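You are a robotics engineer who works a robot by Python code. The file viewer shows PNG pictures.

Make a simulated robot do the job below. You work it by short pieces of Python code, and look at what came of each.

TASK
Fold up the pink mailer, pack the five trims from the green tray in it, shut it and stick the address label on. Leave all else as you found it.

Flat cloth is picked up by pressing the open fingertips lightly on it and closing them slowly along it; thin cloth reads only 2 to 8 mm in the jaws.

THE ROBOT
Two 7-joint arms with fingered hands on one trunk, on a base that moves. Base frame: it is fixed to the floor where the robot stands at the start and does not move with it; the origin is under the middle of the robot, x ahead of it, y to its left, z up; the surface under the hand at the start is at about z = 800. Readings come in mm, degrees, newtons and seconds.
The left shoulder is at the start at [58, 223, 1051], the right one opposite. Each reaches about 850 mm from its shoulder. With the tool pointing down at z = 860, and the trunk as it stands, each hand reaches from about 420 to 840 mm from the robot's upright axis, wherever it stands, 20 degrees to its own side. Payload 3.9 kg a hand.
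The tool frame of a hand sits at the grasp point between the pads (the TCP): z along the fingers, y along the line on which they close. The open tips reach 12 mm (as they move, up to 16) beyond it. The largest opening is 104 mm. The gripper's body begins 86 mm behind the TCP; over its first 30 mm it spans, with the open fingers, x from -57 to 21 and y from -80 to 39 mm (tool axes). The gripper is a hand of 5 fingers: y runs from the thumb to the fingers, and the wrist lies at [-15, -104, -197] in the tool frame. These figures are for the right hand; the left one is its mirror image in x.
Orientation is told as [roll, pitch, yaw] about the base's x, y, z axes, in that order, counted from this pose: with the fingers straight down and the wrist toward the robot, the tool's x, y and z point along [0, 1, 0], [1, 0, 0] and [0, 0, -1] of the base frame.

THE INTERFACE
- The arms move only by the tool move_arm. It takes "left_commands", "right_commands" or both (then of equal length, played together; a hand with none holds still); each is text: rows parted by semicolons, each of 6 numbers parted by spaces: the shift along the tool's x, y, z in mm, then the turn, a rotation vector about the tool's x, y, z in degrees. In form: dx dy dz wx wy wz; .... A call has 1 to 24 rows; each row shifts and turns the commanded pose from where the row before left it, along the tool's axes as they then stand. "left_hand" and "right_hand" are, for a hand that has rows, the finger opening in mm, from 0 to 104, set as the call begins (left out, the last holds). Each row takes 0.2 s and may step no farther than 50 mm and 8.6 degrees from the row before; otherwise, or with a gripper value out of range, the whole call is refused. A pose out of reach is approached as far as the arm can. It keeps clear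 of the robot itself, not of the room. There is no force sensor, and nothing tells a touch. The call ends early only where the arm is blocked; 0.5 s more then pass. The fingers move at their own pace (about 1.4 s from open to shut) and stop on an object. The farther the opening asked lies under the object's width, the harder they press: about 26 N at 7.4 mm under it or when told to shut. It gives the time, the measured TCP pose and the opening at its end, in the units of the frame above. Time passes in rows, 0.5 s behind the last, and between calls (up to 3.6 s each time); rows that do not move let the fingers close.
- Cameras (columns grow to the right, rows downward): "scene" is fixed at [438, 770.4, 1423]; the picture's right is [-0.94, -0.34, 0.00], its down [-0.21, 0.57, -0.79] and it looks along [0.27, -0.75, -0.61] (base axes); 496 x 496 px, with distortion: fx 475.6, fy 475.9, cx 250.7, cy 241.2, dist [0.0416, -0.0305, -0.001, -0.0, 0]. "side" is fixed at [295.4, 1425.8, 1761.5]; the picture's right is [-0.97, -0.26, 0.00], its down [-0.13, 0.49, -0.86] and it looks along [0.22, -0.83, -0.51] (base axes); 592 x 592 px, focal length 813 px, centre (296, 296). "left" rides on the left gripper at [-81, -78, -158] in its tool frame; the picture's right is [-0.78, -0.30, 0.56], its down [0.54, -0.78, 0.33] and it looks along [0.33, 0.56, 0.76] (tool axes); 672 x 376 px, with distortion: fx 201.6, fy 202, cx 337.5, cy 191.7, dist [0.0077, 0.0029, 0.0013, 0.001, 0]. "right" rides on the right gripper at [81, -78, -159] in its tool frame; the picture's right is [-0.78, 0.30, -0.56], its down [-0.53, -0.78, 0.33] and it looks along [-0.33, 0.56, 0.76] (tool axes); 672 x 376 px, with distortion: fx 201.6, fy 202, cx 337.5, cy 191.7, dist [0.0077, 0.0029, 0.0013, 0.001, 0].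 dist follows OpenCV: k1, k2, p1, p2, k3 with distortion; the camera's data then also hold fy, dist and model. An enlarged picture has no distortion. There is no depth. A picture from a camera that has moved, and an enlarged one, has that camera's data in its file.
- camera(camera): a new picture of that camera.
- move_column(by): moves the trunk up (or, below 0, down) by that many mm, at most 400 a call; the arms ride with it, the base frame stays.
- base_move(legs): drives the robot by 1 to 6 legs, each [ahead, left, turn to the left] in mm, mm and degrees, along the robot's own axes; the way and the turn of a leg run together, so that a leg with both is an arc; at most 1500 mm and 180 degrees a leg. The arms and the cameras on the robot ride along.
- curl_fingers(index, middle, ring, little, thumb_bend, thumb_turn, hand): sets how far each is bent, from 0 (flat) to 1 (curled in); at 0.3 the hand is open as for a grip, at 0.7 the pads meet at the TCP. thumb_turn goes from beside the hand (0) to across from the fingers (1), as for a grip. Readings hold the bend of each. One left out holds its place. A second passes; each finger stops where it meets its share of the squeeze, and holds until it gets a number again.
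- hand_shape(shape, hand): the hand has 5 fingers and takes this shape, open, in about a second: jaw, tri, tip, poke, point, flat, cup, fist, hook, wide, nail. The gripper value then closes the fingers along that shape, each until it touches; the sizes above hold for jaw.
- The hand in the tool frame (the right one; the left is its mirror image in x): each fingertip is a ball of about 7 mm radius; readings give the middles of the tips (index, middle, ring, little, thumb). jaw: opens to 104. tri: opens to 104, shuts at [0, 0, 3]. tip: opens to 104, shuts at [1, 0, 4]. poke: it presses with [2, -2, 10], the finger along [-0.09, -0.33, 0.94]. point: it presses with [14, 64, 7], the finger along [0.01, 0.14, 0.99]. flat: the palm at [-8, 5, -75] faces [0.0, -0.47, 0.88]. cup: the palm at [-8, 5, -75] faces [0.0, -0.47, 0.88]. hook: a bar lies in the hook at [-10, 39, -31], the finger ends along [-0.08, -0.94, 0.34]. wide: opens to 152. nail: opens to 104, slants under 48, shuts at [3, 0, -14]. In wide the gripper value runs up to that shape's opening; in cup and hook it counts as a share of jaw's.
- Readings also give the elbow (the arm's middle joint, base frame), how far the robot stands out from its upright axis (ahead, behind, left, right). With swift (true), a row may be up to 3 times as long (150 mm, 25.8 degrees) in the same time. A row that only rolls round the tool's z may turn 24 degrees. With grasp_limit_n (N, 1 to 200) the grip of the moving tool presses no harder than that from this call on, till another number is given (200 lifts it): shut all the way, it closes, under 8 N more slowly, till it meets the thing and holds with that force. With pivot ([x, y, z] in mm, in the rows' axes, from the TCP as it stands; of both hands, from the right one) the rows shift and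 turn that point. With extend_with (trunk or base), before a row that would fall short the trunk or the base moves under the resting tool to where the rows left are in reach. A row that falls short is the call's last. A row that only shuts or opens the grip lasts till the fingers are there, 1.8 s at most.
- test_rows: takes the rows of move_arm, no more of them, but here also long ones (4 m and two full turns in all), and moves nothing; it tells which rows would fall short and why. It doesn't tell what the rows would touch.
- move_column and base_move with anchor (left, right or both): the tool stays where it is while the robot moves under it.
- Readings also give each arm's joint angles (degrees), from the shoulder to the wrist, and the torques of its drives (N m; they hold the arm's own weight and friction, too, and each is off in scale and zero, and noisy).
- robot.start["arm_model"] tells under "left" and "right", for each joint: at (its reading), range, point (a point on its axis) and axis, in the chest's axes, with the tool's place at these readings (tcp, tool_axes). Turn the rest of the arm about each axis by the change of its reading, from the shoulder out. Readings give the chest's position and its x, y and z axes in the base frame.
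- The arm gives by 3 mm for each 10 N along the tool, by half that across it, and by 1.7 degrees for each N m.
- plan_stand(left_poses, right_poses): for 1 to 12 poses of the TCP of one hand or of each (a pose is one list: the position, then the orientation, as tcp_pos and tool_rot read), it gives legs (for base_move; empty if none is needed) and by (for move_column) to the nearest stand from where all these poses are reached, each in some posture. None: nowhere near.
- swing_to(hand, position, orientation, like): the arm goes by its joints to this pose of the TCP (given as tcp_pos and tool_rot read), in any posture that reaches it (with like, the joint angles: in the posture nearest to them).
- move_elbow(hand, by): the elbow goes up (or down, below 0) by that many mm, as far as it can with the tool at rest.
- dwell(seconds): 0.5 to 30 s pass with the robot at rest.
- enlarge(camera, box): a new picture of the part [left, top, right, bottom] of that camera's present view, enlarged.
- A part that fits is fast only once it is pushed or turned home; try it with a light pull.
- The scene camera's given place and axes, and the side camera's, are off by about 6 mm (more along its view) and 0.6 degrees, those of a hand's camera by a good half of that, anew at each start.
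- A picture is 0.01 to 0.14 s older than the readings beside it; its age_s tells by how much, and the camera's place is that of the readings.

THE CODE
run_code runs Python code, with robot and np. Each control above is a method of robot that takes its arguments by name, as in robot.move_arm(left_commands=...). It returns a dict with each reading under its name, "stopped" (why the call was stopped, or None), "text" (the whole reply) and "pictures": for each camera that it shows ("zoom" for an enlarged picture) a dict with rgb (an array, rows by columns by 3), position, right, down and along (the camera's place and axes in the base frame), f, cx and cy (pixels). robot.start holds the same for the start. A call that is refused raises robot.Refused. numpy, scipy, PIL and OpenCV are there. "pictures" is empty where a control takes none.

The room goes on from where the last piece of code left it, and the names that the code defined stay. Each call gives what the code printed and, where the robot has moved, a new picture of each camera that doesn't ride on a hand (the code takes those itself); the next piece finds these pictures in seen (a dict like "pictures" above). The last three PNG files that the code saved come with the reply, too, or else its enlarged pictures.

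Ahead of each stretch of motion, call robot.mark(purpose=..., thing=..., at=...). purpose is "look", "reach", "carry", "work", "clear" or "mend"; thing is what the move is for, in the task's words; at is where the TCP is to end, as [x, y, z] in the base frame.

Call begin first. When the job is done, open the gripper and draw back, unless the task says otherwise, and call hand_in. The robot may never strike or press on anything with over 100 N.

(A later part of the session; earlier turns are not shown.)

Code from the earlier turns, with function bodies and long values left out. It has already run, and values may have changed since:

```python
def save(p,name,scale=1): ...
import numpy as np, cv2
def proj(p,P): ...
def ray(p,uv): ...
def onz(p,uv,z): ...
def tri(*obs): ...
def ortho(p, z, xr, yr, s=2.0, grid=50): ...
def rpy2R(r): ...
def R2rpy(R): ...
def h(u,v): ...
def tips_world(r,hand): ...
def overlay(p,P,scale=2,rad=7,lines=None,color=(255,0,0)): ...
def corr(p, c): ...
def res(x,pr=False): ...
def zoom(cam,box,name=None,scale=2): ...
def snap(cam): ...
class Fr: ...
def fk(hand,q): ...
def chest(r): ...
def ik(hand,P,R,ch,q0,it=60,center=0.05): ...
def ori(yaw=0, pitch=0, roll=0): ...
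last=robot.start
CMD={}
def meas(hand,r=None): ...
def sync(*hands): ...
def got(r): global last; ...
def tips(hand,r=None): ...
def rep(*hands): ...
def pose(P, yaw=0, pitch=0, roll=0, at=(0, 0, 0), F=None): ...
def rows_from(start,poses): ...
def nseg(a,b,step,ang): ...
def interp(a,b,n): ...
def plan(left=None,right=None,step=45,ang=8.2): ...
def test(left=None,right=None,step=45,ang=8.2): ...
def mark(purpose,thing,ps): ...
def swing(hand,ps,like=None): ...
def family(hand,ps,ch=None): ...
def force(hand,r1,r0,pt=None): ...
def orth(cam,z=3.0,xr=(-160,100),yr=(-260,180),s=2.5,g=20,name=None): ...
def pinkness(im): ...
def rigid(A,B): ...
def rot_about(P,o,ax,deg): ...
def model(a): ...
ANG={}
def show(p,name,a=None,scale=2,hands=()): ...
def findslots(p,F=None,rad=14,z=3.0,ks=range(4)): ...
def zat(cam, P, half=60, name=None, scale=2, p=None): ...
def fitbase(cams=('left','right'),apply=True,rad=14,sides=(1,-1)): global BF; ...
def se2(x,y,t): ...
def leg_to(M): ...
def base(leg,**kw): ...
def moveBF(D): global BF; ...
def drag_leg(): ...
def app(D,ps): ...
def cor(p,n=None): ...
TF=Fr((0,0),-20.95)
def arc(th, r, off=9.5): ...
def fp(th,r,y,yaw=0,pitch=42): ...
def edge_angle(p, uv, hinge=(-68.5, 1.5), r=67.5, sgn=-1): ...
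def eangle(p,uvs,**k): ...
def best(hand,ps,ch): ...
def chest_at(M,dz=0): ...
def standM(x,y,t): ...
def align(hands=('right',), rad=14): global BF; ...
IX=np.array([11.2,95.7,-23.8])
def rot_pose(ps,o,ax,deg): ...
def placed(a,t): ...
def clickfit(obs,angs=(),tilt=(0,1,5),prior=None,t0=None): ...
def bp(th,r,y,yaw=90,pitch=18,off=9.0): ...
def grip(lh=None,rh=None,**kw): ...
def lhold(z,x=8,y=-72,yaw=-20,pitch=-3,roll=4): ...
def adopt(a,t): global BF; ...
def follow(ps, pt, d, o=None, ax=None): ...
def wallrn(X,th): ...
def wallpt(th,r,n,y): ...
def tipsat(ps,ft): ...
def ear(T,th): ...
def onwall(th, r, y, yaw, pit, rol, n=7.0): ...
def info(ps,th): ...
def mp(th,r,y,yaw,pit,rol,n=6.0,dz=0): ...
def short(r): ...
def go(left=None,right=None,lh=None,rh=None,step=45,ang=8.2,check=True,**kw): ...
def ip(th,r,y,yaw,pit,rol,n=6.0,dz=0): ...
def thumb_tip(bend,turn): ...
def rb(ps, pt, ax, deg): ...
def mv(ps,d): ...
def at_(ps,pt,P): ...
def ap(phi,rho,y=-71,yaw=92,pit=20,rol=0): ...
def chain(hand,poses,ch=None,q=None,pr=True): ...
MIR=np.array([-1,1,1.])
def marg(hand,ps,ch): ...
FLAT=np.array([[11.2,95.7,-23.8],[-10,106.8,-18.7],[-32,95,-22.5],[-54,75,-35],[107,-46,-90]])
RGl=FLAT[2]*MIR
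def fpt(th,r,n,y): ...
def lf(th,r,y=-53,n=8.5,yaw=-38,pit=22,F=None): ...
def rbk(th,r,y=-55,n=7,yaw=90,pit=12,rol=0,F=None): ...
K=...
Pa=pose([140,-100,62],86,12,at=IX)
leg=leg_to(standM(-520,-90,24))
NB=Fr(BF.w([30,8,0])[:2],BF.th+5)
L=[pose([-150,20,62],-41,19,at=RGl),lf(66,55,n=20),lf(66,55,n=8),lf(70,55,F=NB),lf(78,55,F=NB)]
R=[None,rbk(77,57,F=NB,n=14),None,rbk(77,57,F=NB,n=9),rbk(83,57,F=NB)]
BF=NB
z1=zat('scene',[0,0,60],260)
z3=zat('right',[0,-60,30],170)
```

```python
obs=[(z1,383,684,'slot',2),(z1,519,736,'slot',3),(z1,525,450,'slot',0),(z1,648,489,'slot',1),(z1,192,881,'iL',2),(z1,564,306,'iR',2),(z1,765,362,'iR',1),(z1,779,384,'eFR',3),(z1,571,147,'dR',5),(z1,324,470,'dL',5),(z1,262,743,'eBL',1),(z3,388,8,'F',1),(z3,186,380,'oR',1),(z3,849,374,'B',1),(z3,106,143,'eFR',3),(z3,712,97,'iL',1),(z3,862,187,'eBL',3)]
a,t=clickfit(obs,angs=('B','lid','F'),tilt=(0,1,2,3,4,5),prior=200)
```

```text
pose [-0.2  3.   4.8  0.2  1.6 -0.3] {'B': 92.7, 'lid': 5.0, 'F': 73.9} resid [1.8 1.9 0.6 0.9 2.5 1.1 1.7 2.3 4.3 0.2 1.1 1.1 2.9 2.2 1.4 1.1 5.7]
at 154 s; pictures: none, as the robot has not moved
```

```python
t2=t.copy(); adopt(a,t2); rep()
TL=BF.l(tips('left')); TR=BF.l(tips('right'))
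print('left rn',wallrn(TL*[-1,1,1],74),'right rn',wallrn(TR,93))
yl=tipsat(CMD['left'],RGl[None])[0][1]; yr=tipsat(CMD['right'],IX[None])[0][1]
print(tipsat(CMD['left'],RGl[None]),tipsat(CMD['right'],IX[None]))
L=[lf(th,r,y=yl,n=n) for th,r,n in [(88,50,7),(105,48,6),(122,46,6),(140,44,6)]]
R=[rbk(th,r,y=yr,n=8) for th,r in [(91,54),(95,53),(99,53),(99,53)]]
chain('left',L)
mark('work','front wall of the pink mailer',L[-1])
go(left=L,right=R,step=7); rep()
ANG.update(F=140,B=100)
z1=zat('scene',[0,0,60],260); show(z1,'a.png',hands=('left','right'))
z3=zat('right',[0,-60,30],170); show(z3,'c.png',hands=('left',))
```

```text
BF [462.1 134.2 799. ] -10.4 TF [383.6 290.6   0. ]
left t 153.7 box [-179.4  -18.9   -1.6] ypr [-37.9  21.7   0. ] err [-1.8  3.5  1.3] 0.4 gap 0.0 bend [0.0, 0.0, 0.0, 0.02, 0.7, 0.0]
   tips [-123.   -76.2   57.6] [-102.2  -68.    56.4] [-94.9 -43.2  58. ] [-101.6  -10.9   57.4] [-176.8  -73.2   63.2] 
   q [ 26.5  15.6 -53.3 119.4  22.4 -58.6   7.5] elb [-505.8  285.1   21.2]
right t 153.7 box [  87.6 -135.5   15.2] ypr [89.9 12.1  0.3] err [ 0.1 -0.4  1.2] 0.5 gap 168.7 bend [0.01, 0.0, 0.0, 0.0, 0.0, 0.01]
   tips [ 76.9 -46.5  58.1] [ 98.2 -36.9  53.2] [119.8 -45.5  58.9] [142.8 -68.3  65.9] [ -18.9 -199.1   94.5] 
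   q [ 75.   49.5 -77.6  57.7 129.5 -63.5 -79. ] elb [-175.  -394.6  240.3]
left rn (array([68.9, 62.1, 61.6, 62.8, 89.1]), array([37. , 17.2,  9.8, 16.5, 87.1])) right rn (array([56. , 50. , 54.6, 60.5, 97.4]), array([ 11.3,  32.3,  54.2,  77.6, -82.4]))
[[-95.  -45.7  53.5]] [[ 75.6 -46.5  57.2]]
l tcp [-160.  -22.   -5.] wrist [-285.   95.  138.] elb [-487.  294.   32.] [ 31.  16. -56. 115.  24. -55.  10.] e 0.0 mg 29
l tcp [-144.  -22.   -7.] wrist [-269.   95.  137.] elb [-471.  301.   42.] [ 35.  16. -58. 112.  25. -53.  12.] e 0.0 mg 32
l tcp [-132.  -22.  -13.] wrist [-257.   95.  131.] elb [-460.  305.   49.] [ 37.  16. -60. 109.  26. -51.  13.] e 0.0 mg 35
l tcp [-121.  -22.  -22.] wrist [-246.   95.  122.] elb [-453.  306.   54.] [ 39.  16. -62. 105.  27. -48.  13.] e 0.0 mg 39
left t 156.5 box [-122.   -21.3  -20.6] ypr [-38.1  22.8   0.3] err [-0.9  0.5  1.5] 0.8 gap 0.0 bend [0.0, 0.0, 0.0, 0.01, 0.7, 0.0]
   tips [-66.8 -78.3  40. ] [-45.9 -70.1  39.2] [-37.2 -46.3  41.2] [-45.3 -13.   39.7] [-120.7  -75.1   44.6] 
   q [ 31.6  12.2 -53.2 106.4  27.1 -51.2   3. ] elb [-472.9  276.1   30.5]
right t 156.5 box [  79.4 -133.6   12.8] ypr [89.7 12.1  0.5] err [0.1 1.6 0.9] 0.5 gap 169.5 bend [0.01, 0.0, 0.0, 0.0, 0.0, 0.01]
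   tips [ 69.8 -44.5  56.3] [ 90.4 -35.   50.7] [112.  -43.6  56.4] [135.  -66.5  63.3] [ -27.  -196.9   92.4] 
   q [ 74.3  50.9 -77.5  60.7 129.2 -62.  -77.8] elb [-179.5 -402.3  240.2]
at 156 s; pictures: scene, side, a.png, c.png
```

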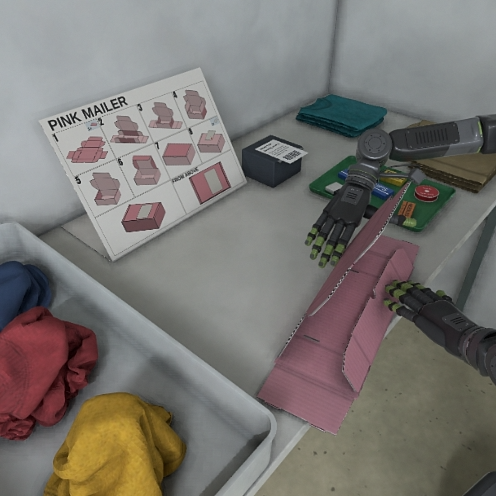

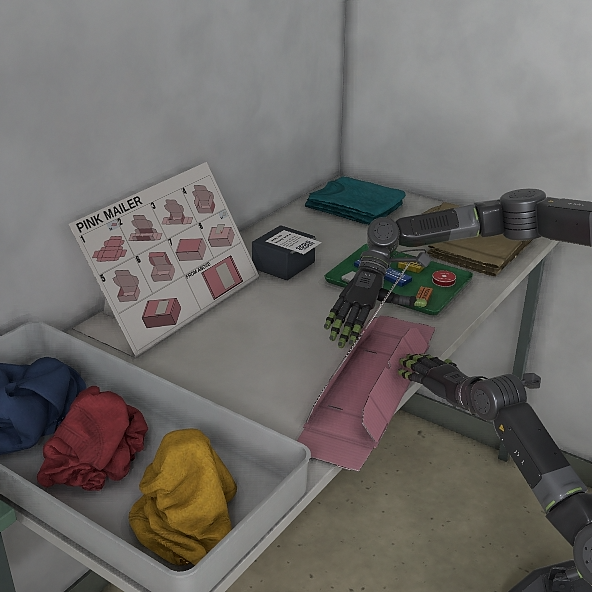

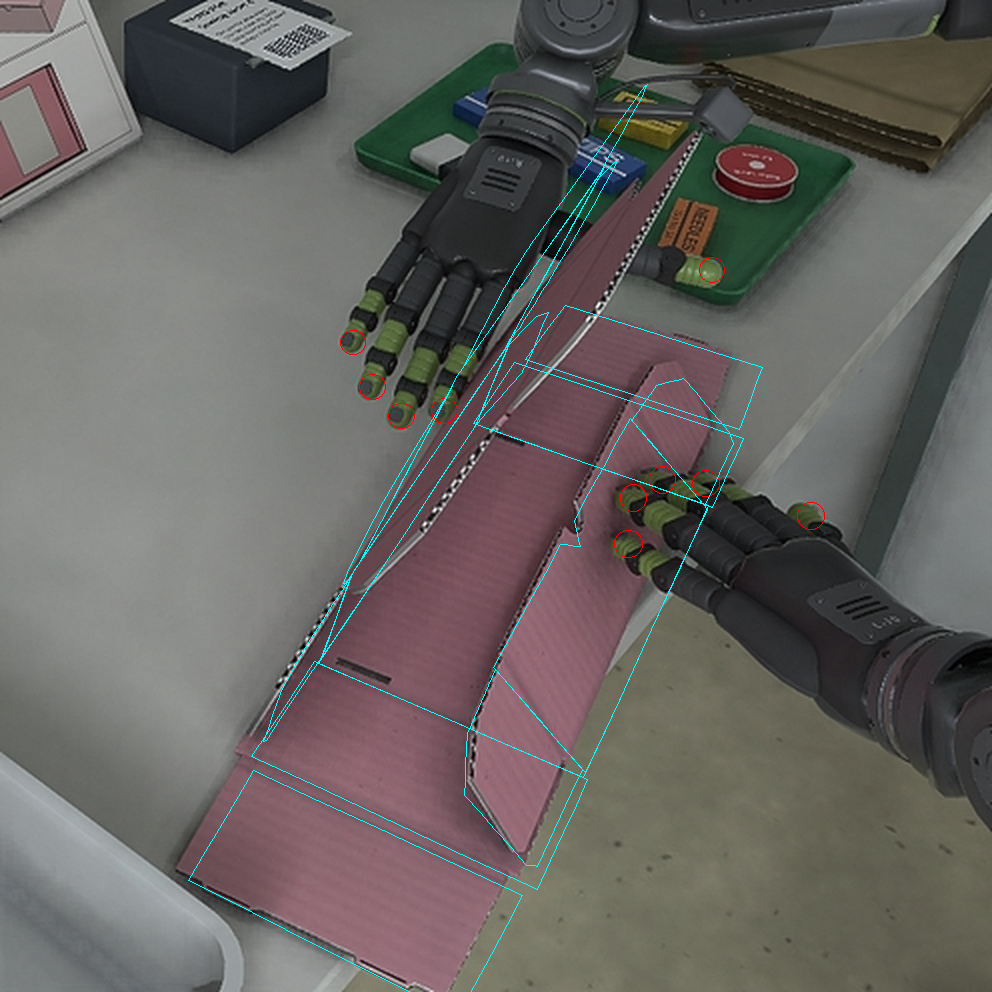

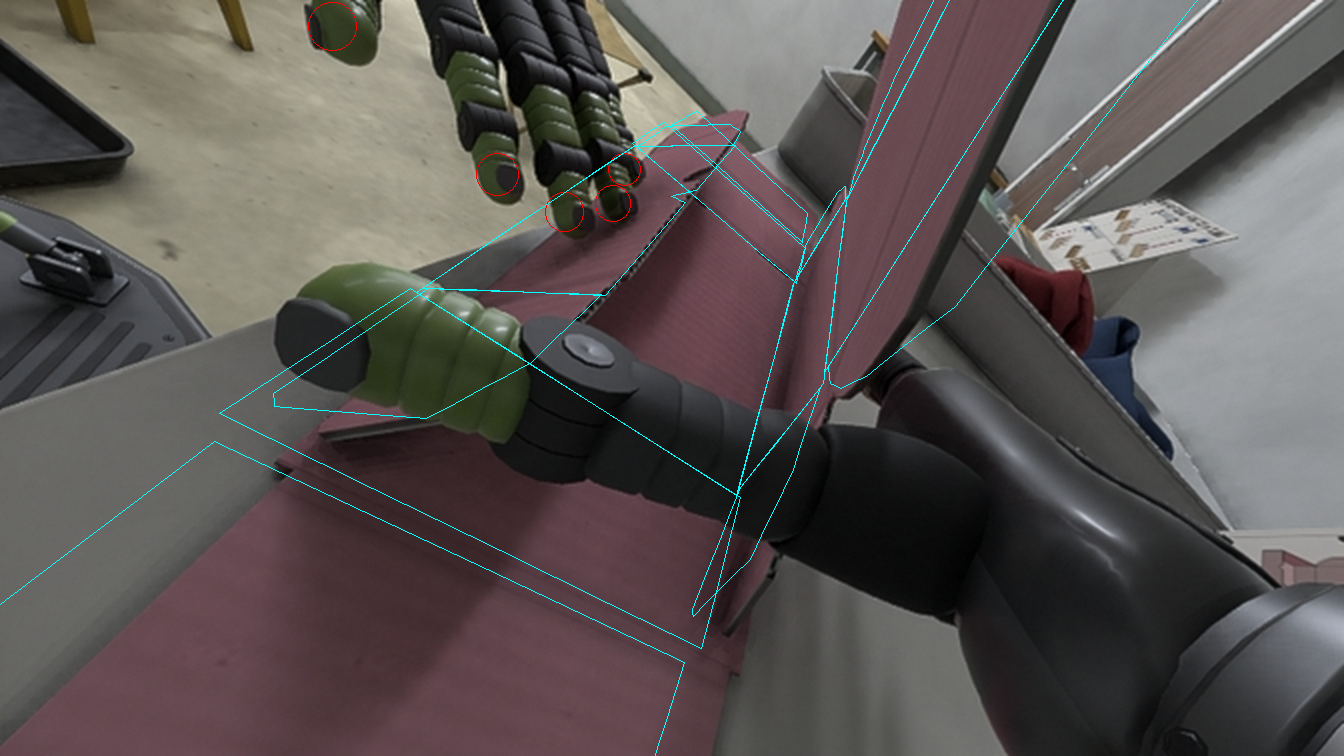

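```python
obs=[(z1,363,671,'slot',2),(z1,176,869,'iL',2),(z1,728,346,'iR',1),(z1,235,751,'oL',2),(z1,668,362,'eFR',3),(z1,466,779,'eFL',3),(z1,521,853,'eFL',2),(z1,422,530,'dL',5),(z1,249,737,'eBL',1),(z1,346,579,'B',2),(z3,276,465,'oR',1),(z3,738,675,'oR',2),(z3,836,396,'B',1),(z3,746,112,'eFL',3),(z3,726,634,'eBR',2),(z3,322,437,'eFR',2)]
ANG.update(F=122,B=115)
a,t=clickfit(obs,angs=('B','lid','F'),tilt=(0,1,2,3,4,5),prior=200,t0=[15,0,0,0,0,0])
adopt(a,t); rep()
show(z1,'a.png',hands=('left','right')); show(z3,'c.png',hands=('left',))
TL=BF.l(tips('left')); TR=BF.l(tips('right'))
print('left rn',wallrn(TL*[-1,1,1],ANG['F']),'right rn',wallrn(TR,ANG['B']))
```

```text
pose [12.2 -1.1  1.3  0.2  1.6  1.5] {'B': 107.9, 'lid': 9.2, 'F': 128.2} resid [1.1 2.6 5.6 0.7 2.2 1.5 3.5 0.1 1.3 2.4 3.8 2.9 1.8 4.9 1.1 3.3]
BF [474. 131. 799.] -9.0 TF [395.8 291.8   0. ]
left t 156.5 box [-134.7  -16.8  -20.6] ypr [-39.5  22.8   0.3] err [-0.9  0.6  1.5] 0.8 gap 0.0 bend [0.0, 0.0, 0.0, 0.01, 0.7, 0.0]
   tips [-81.  -75.1  40. ] [-59.9 -67.5  39.2] [-50.6 -44.   41.2] [-57.8 -10.4  39.7] [-134.8  -70.6   44.6] 
   q [ 31.6  12.2 -53.2 106.4  27.1 -51.2   3. ] elb [-477.8  289.6   30.5]
right t 156.5 box [  63.7 -134.2   12.8] ypr [88.3 12.1  0.5] err [0.1 1.6 0.9] 0.5 gap 169.5 bend [0.01, 0.0, 0.0, 0.0, 0.0, 0.01]
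   tips [ 56.4 -44.9  56.3] [ 77.3 -35.9  50.7] [ 98.7 -45.1  56.4] [121.1 -68.6  63.3] [ -44.2 -194.8   92.4] 
   q [ 74.3  50.9 -77.5  60.7 129.2 -62.  -77.8] elb [-202.  -396.2  240.2]
left rn (array([22.5, 34.9, 42.3, 36.6, -7.1]), array([33.6, 16.5, 10.5, 15.2, 78.7])) right rn (array([ 55.9,  44.1,  42.9,  42.7, 121.2]), array([  5.4,  23.5,  45.6,  69. , -79.3]))
at 156 s; pictures: a.png, c.png
```

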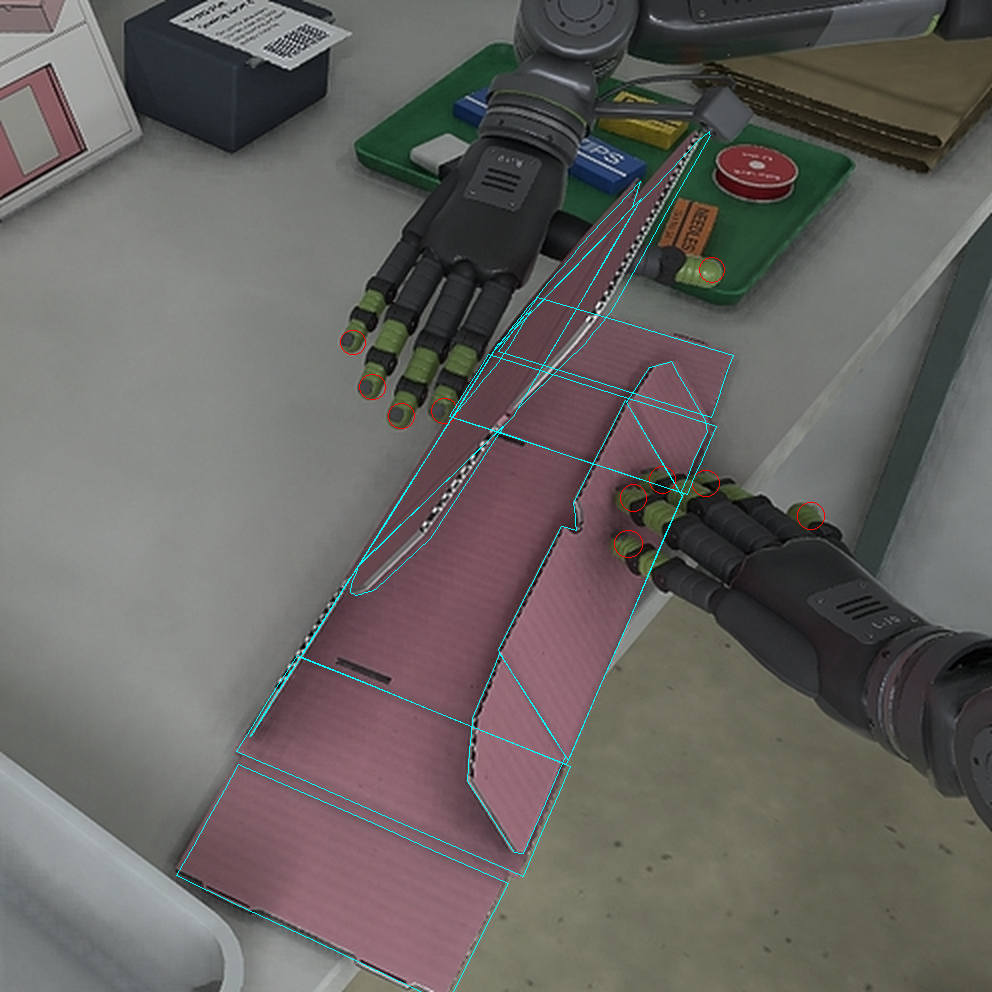

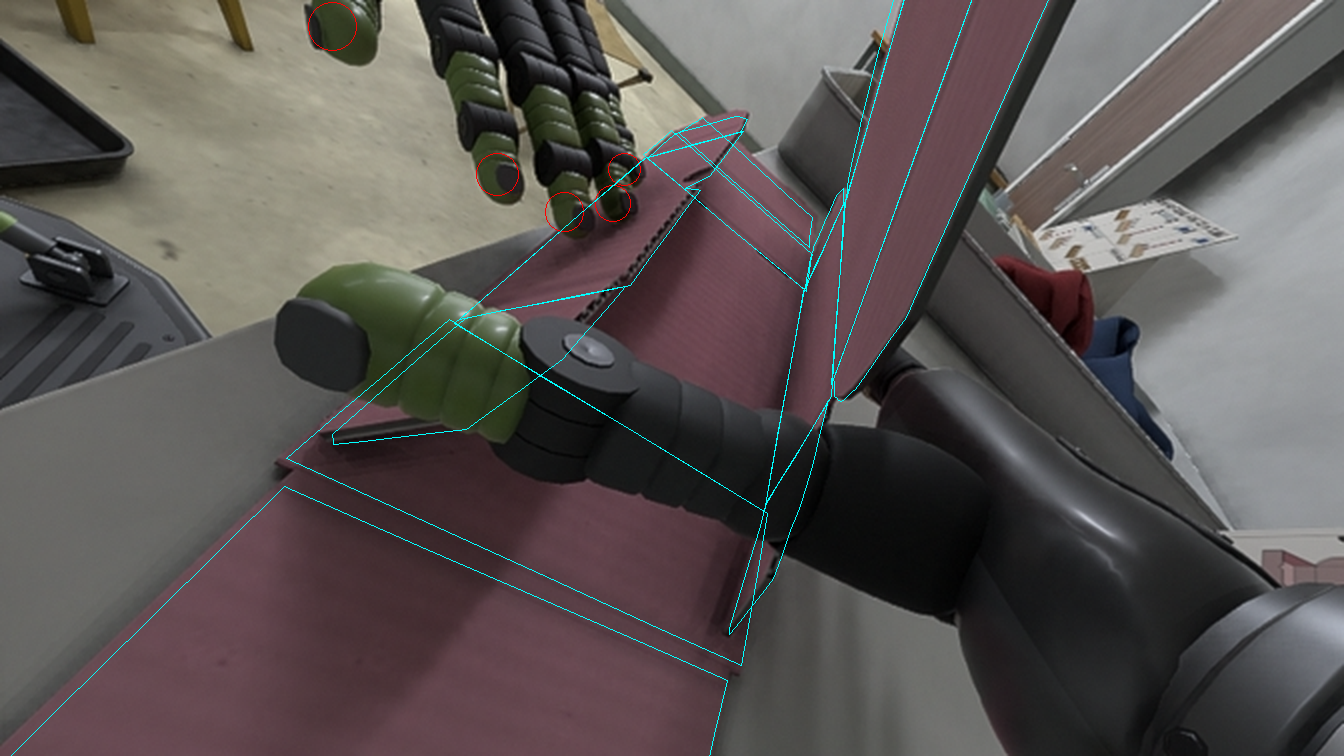

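```python
yl=tipsat(CMD['left'],RGl[None])[0][1]
L=[lf(th,r,y=yl,n=n,yaw=-39.4,pit=21) for th,r,n in [(142,41,5),(158,40,4),(172,39,3),(178,39,-5)]]
mark('work','front wall of the pink mailer',L[-1])
go(left=L,step=6); rep()
ANG.update(F=174,B=105)
z1=zat('scene',[0,0,60],260); show(z1,'a.png',hands=('left','right'))
z3=zat('right',[0,-60,30],170); show(z3,'c.png',hands=('left',))
```

```text
left t 159.2 box [-112.8  -17.2  -41.1] ypr [-40.8  26.    1.9] err [-0.8 -0.3 16.1] 5.3 gap 0.0 bend [0.0, 0.0, 0.0, 0.0, 0.7, 0.0]
   tips [-63.4 -75.1  23.5] [-40.4 -67.4  28.1] [-32.7 -44.5  31.9] [-40.3 -10.   29. ] [-117.3  -69.9   24.9] 
   q [ 31.7  11.4 -54.   99.3  28.1 -42.1  -1.2] elb [-475.5  288.6   28.4]
right t 159.2 box [  62.1 -135.5   13.2] ypr [87.9 12.1  0.4] err [-1.5  0.3  1.3] 0.7 gap 170.3 bend [0.01, 0.0, 0.0, 0.0, 0.0, 0.01]
   tips [ 59.2 -48.3  56.5] [ 75.7 -37.9  51.8] [ 97.6 -46.7  56.8] [119.8 -70.3  63.8] [ -46.4 -195.2   92.6] 
   q [ 74.3  50.8 -77.6  60.5 129.1 -61.9 -77.6] elb [-200.5 -395.7  239.5]
at 160 s; pictures: scene, side, a.png, c.png
```

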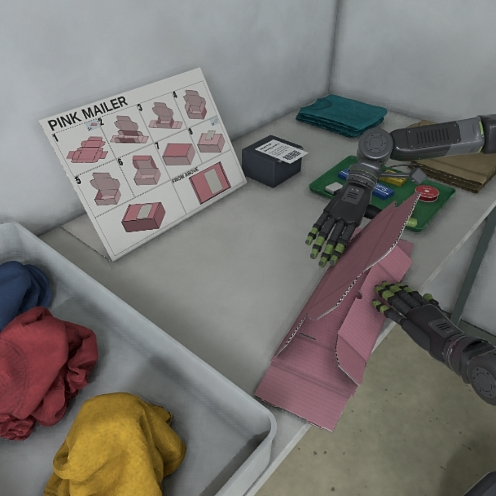

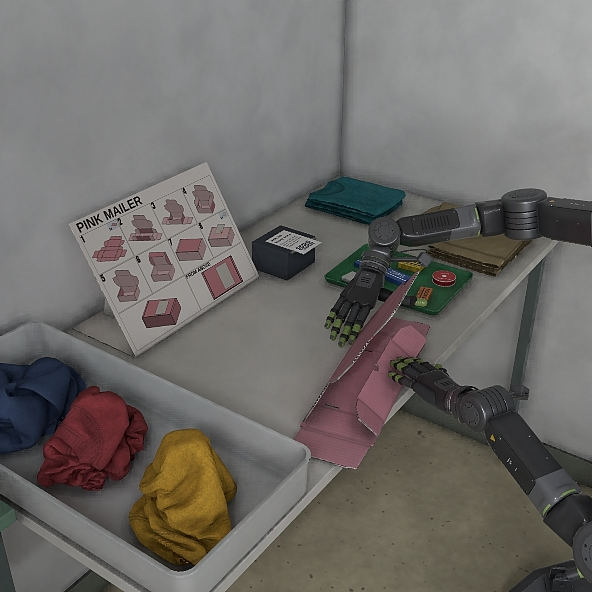

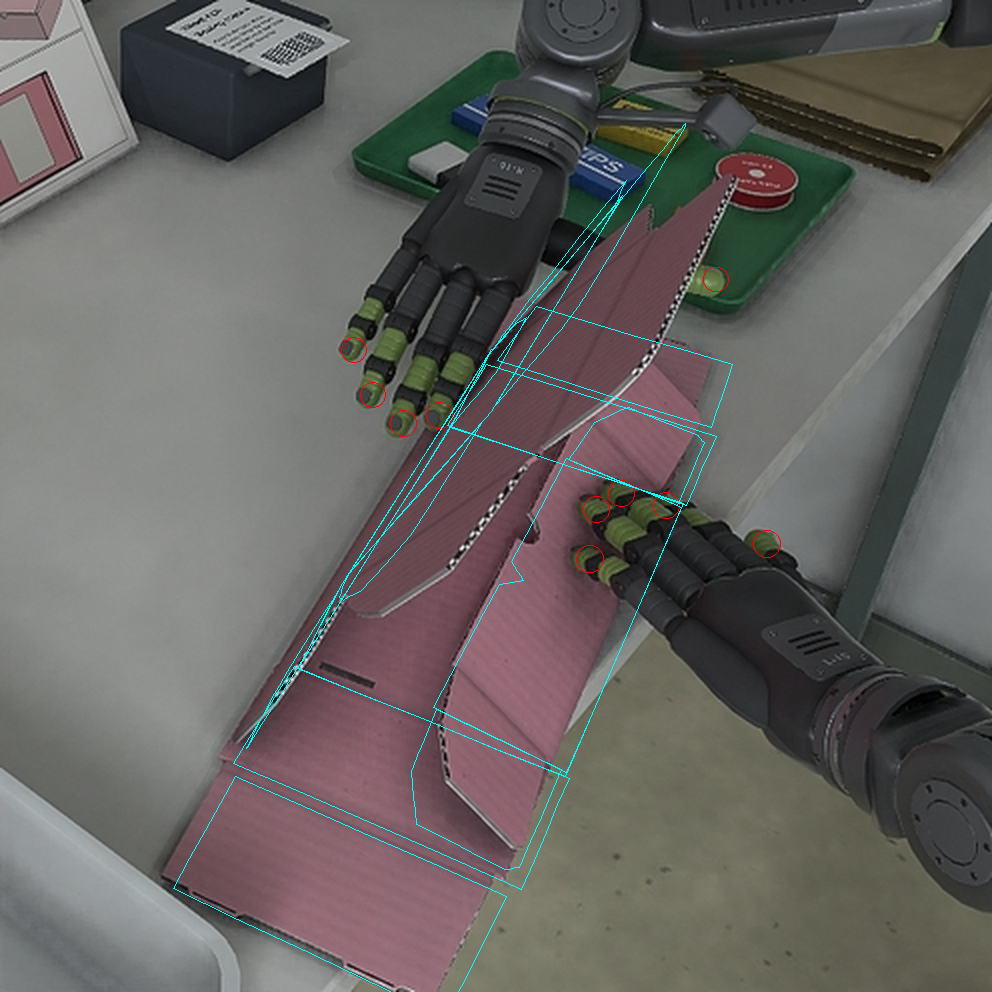

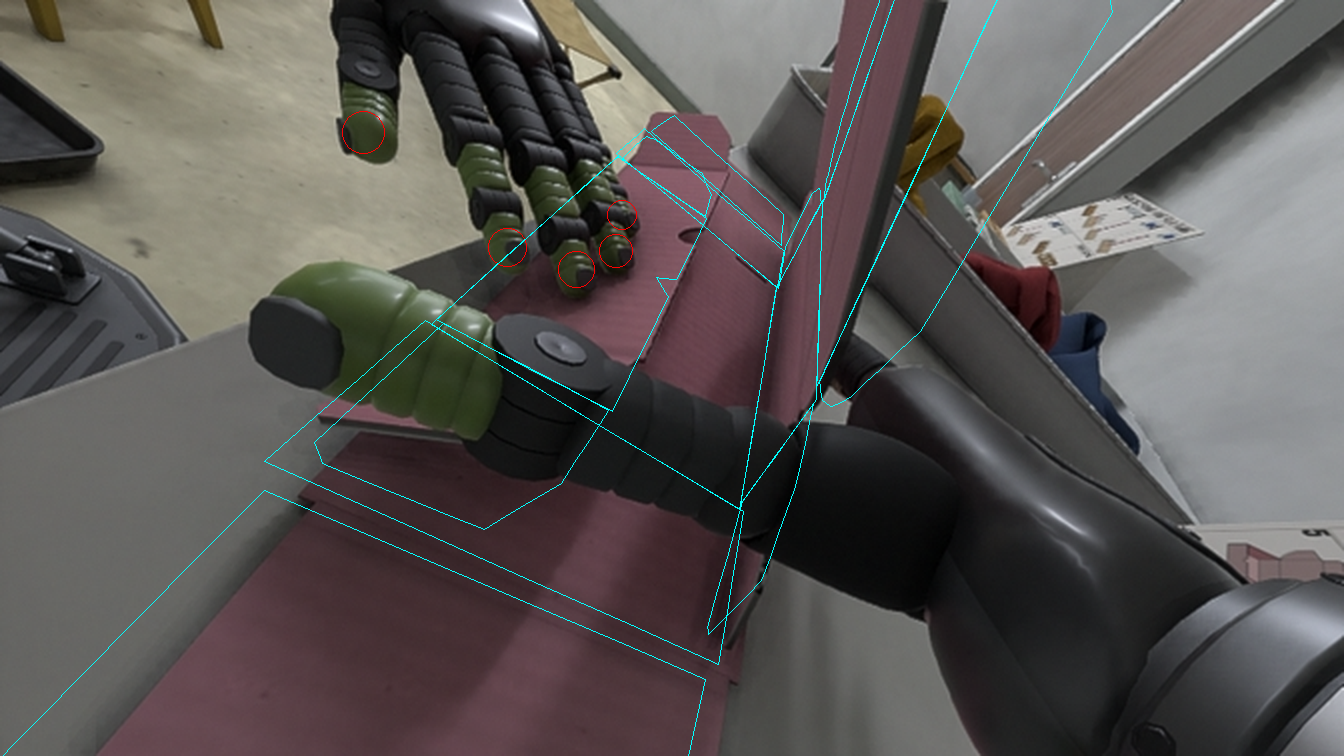

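```python
obs=[(z1,347,675,'slot',2),(z1,162,877,'iL',2),(z1,712,354,'iR',1),(z1,220,757,'oL',2),(z1,504,878,'oL',1),(z1,455,664,'F',5),(z1,447,781,'eFL',3),(z1,440,722,'eFL',4),(z1,512,848,'eFL',2),(z1,451,567,'dL',5),(z1,236,741,'eBL',1),(z1,340,600,'B',2),(z3,299,497,'oR',1),(z3,737,683,'oR',2),(z3,729,172,'F',5),(z3,645,358,'F',1),(z3,727,648,'eBR',2),(z3,321,419,'eFR',2),(z3,718,116,'eFL',3)]
ANG.update(F=142,B=120,eFL=-10,eFR=-10)
a,t=clickfit(obs,angs=('B','lid','F','eFL','eFR','eBR'),tilt=(0,1,2,3,4,5),prior=200,t0=[8,0,0,0,0,0])
adopt(a,t); rep()
show(z1,'a.png',hands=('left','right'))
z=zat('right',[-55,-130,20],55,'b.png'); z=zat('scene',[-45,130,20],60,'c.png')
TL=BF.l(tips('left')); TR=BF.l(tips('right'))
print('left rn',wallrn(TL*[-1,1,1],ANG['F']),'right rn',wallrn(TR,ANG['B']))
```

```text
pose [ 9.6 -2.  -1.1  0.1  0.2  0.6] {'B': 113.8, 'lid': 10.0, 'F': 142.0, 'eFL': -10.7, 'eFR': -17.5, 'eBR': 5.8} resid [1.3 1.8 2.8 0.3 1.1 1.4 1.2 0.6 1.4 1.6 0.6 5.8 2.2 1.7 0.5 0.4 1.  0.6 6. ]
BF [483.1 127.5 799. ] -8.4 TF [405.6 291.8   0. ]
left t 159.2 box [-122.5  -13.9  -41.1] ypr [-41.4  26.    1.9] err [-0.8 -0.3 16.1] 5.3 gap 0.0 bend [0.0, 0.0, 0.0, 0.0, 0.7, 0.0]
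   tips [-73.8 -72.3  23.5] [-50.7 -64.9  28.1] [-42.7 -42.   31.9] [-50.   -7.5  29. ] [-127.6  -66.5   24.9] 
   q [ 31.7  11.4 -54.   99.3  28.1 -42.1  -1.2] elb [-481.9  295.8   28.4]
right t 159.2 box [  51.1 -134.    13.2] ypr [87.3 12.1  0.4] err [-1.5  0.4  1.3] 0.7 gap 170.3 bend [0.01, 0.0, 0.0, 0.0, 0.0, 0.01]
   tips [ 49.1 -46.9  56.5] [ 65.7 -36.6  51.8] [ 87.5 -45.6  56.8] [109.5 -69.4  63.8] [ -58.1 -192.6   92.6] 
   q [ 74.3  50.8 -77.6  60.5 129.1 -61.9 -77.6] elb [-214.3 -391.4  239.5]
left rn (array([  9.4,  30.5,  39. ,  31.5, -32.2]), array([20.6, 10. ,  8.2, 10.2, 54.8])) right rn (array([ 58.2,  47.2,  42.9,  40.4, 134.5]), array([  4.5,  17.8,  39.8,  62.7, -78.9]))
at 162 s; pictures: a.png, b.png, c.png
```

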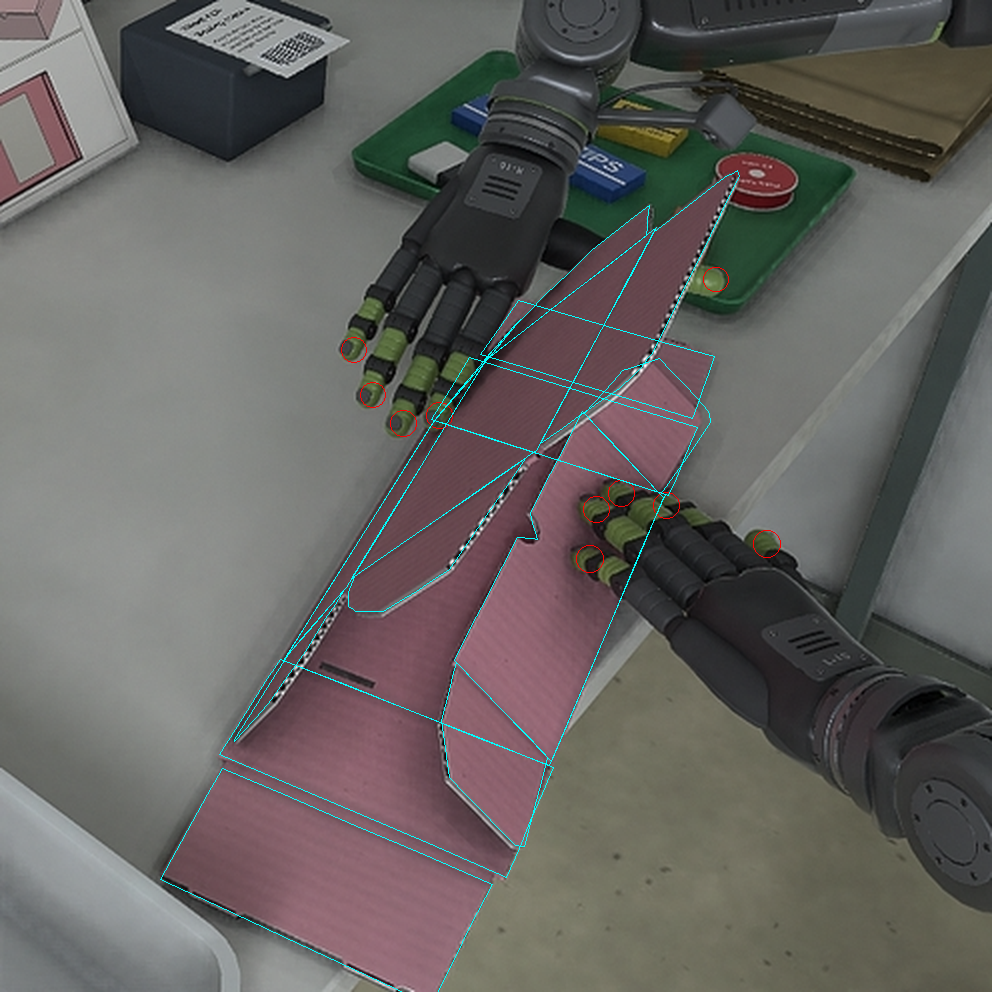

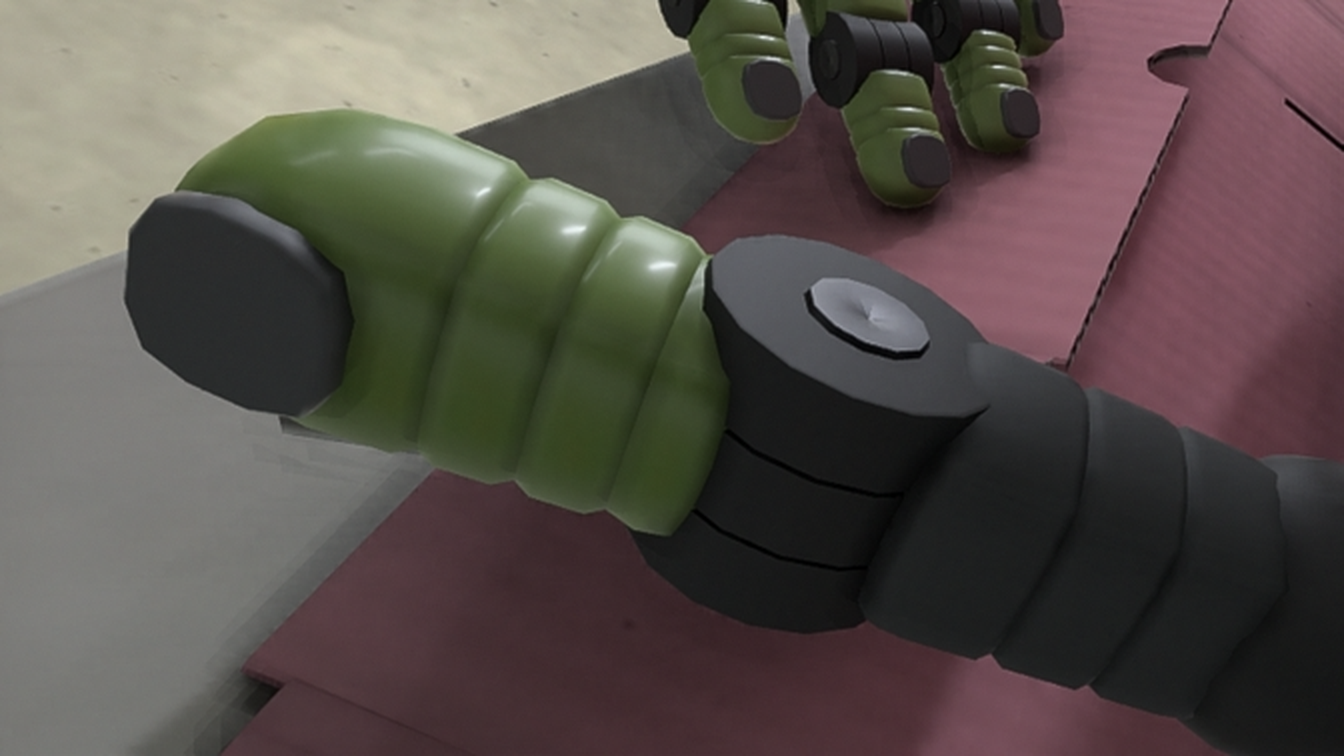

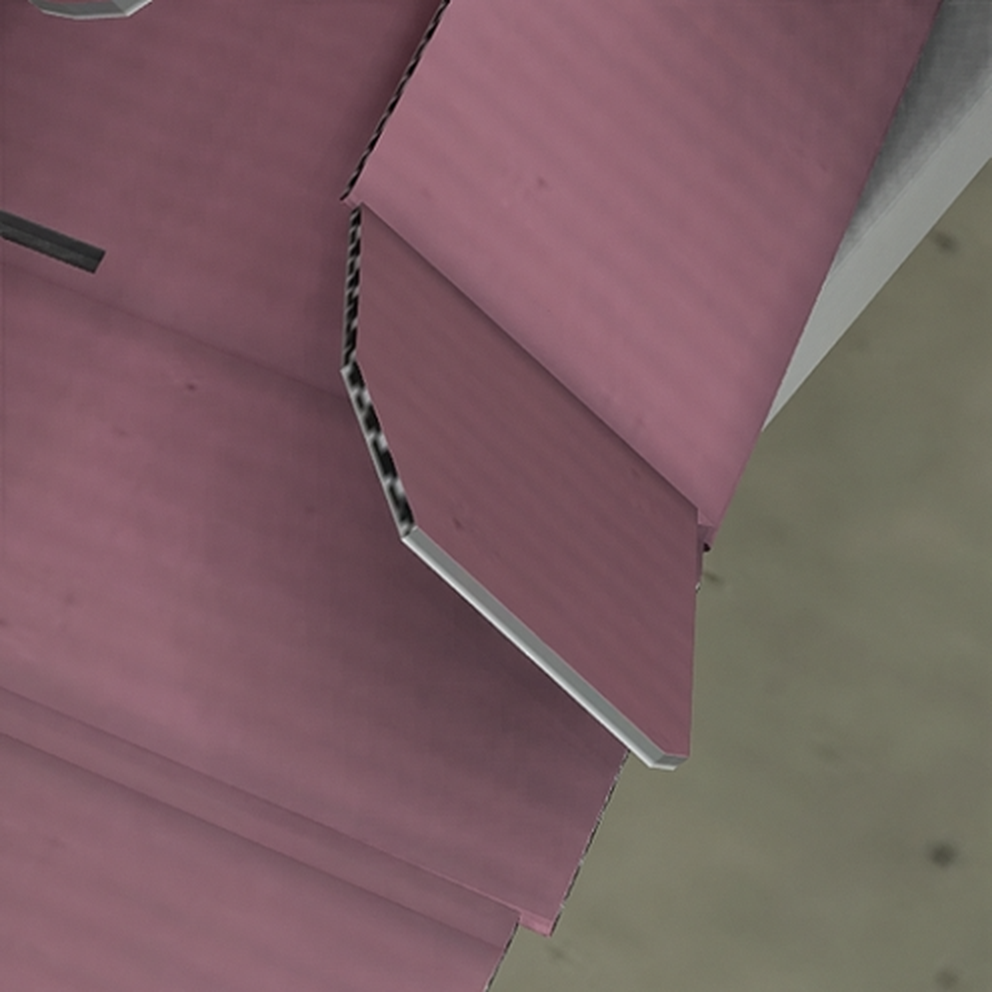

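```python
yr=tipsat(CMD['right'],IX[None])[0][1]; print(tipsat(CMD['right'],IX[None]),tipsat(CMD['left'],RGl[None]))
R=[rbk(th,r,y=yr,n=n,yaw=88,pit=13) for th,r,n in [(124,56,2),(134,55,1),(141,54,0)]]
Lh=at_(CMD['left'],RGl,[-38.5,tipsat(CMD['left'],RGl[None])[0][1],17])
mark('work','back wall of the pink mailer',R[-1])
go(right=R,left=[None,None,Lh],step=6); got(robot.dwell(seconds=3)); rep()
ANG.update(B=137,lid=12)
z1=zat('scene',[0,0,60],260); show(z1,'a.png',hands=('left','right'))
```

```text
[[ 44.6 -45.3  55.1]] [[-39.4 -40.9  -2.1]]
left t 167.3 box [-122.3  -13.   -30.5] ypr [-40.9  23.2   1.2] err [-1.5  0.5  7.6] 2.5 gap 0.0 bend [0.0, 0.0, 0.0, 0.0, 0.7, 0.0]
   tips [-70.6 -72.7  30.5] [-47.6 -63.7  28.9] [-41.1 -41.2  29.7] [-44.9  -8.5  34.4] [-124.3  -67.2   34.4] 
   q [ 33.7  10.8 -53.7 100.4  29.2 -47.4   0.2] elb [-475.3  295.5   35.3]
right t 167.3 box [  34.4 -132.4   -5.9] ypr [87.3 13.7  0.3] err [-0.3  1.2  3.3] 1.0 gap 171.1 bend [0.0, 0.0, 0.0, 0.0, 0.0, 0.01]
   tips [ 31.3 -43.4  43.6] [ 49.5 -35.   36.7] [ 70.7 -45.3  40.3] [ 92.7 -69.3  46.7] [ -75.1 -193.2   71.5] 
   q [ 71.7  53.3 -78.9  65.  132.1 -57.8 -79.7] elb [-222.2 -402.5  236.3]
at 167 s; pictures: scene, side, a.png
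```

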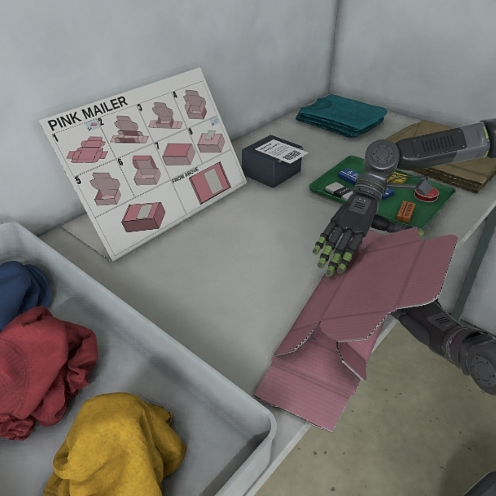

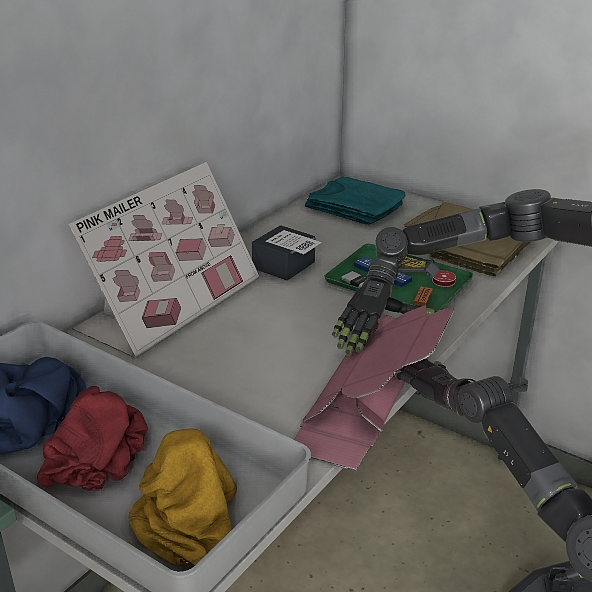

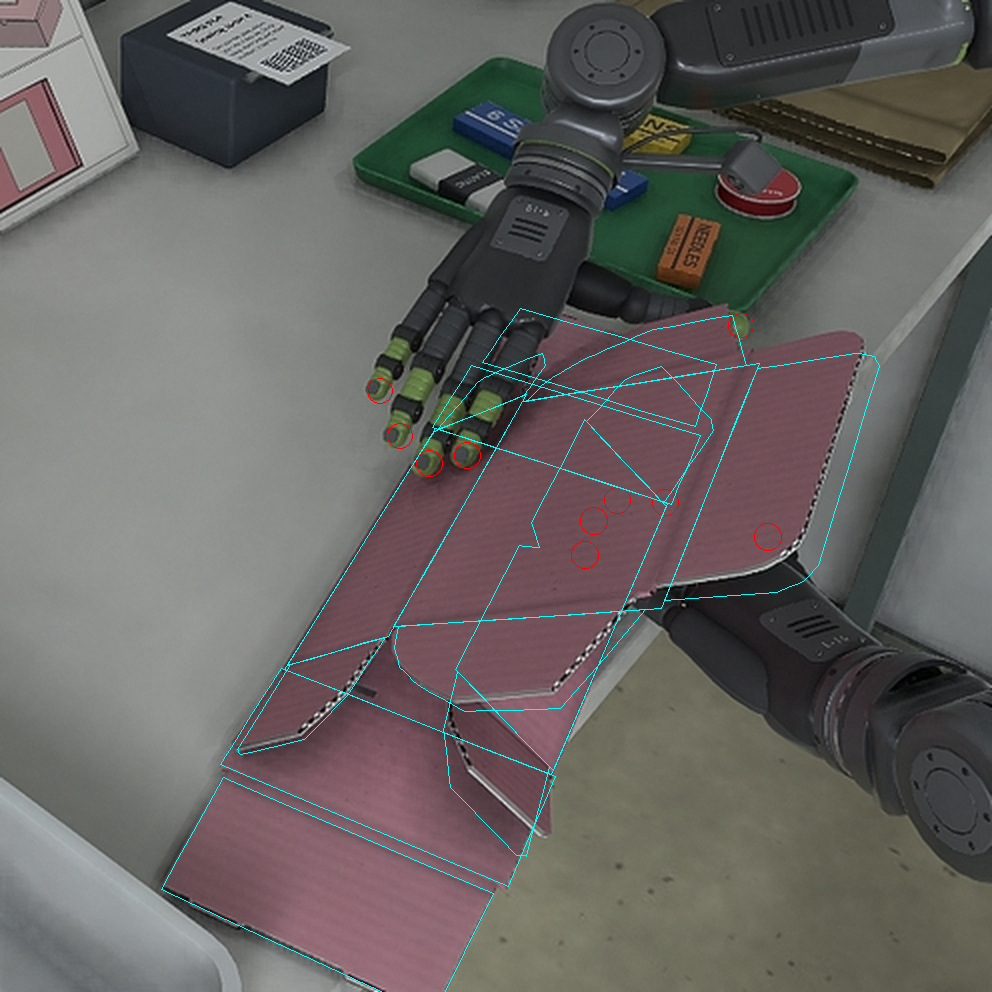

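```python
yl=tipsat(CMD['left'],RGl[None])[0][1]
SH=[Fr(BF.w([dx,0,0])[:2],BF.th) for dx in (-3,-7,-10,-12,-12,-12)]
L=[lf(th,r,y=yl,n=n,yaw=-40,pit=21,F=F_) for (th,r,n),F_ in zip([(134,39,6),(118,40,7),(102,41,8),(86,42,9),(72,43,10),(66,44,35)],SH)]
R=[rbk(th,r,y=yr,n=n,yaw=88,pit=13,F=F_) for (th,r,n),F_ in zip([(130,53,3),(116,53,4),(102,53,5),(88,53,6),(77,54,9),(74,55,24)],SH)]
mark('clear','walls of the pink mailer',L[-1])
go(left=L,right=R,step=[7,9,9,9,9,20]); rep()
BF=SH[-1]; ANG.update(F=78,B=78,lid=7,eFL=-10,eFR=-10,eBR=4)
fitbase(('scene','side'))
z1=zat('scene',[0,0,60],260); show(z1,'a.png',hands=('left','right'))
z3=zat('right',[0,-60,30],170); show(z3,'c.png',hands=('left',))
```

```text
left t 170.5 box [-212.6  -11.8  -26.8] ypr [-40.1  20.8   0.1] err [0.1 1.7 0.8] 0.2 gap 0.0 bend [0.0, 0.0, 0.0, 0.0, 0.7, 0.0]
   tips [-157.9  -72.    31.1] [-135.   -62.8   28.6] [-129.2  -40.2   30.1] [-132.4   -7.7   34.7] [-211.4  -66.9   37.3] 
   q [ 23.5  16.7 -54.7 118.7  20.2 -55.8   7.1] elb [-535.9  311.3   15.5]
right t 170.5 box [ 103.7 -133.5    4. ] ypr [87.9 13.   0.3] err [0.8 0.  1. ] 0.3 gap 168.7 bend [0.0, 0.0, 0.0, 0.0, 0.0, 0.01]
   tips [ 96.4 -45.9  49.4] [117.8 -35.5  45.4] [139.1 -45.5  49.1] [161.3 -69.2  55.8] [  -5.1 -194.5   82.2] 
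   q [ 76.9  37.6 -75.8  33.1 131.  -72.4 -89.1] elb [-180.  -320.9  234. ]
   scene 2 11.5 1.7 0.96
   scene 3 11.5 2.0 0.96
   scene 0 11.5 1.3 0.96
   scene 1 11.5 1.7 0.95
   side 2 11.5 2.0 0.95
   side 3 11.2 2.3 0.95
   side 0 11.2 1.3 0.95
   side 1 9.2 1.7 0.81
shift [11.1  1.7] turn -0.18 resid 1.6
BF [482.5 129.4 799. ] -8.54
at 171 s; pictures: scene, side, a.png, c.png
```

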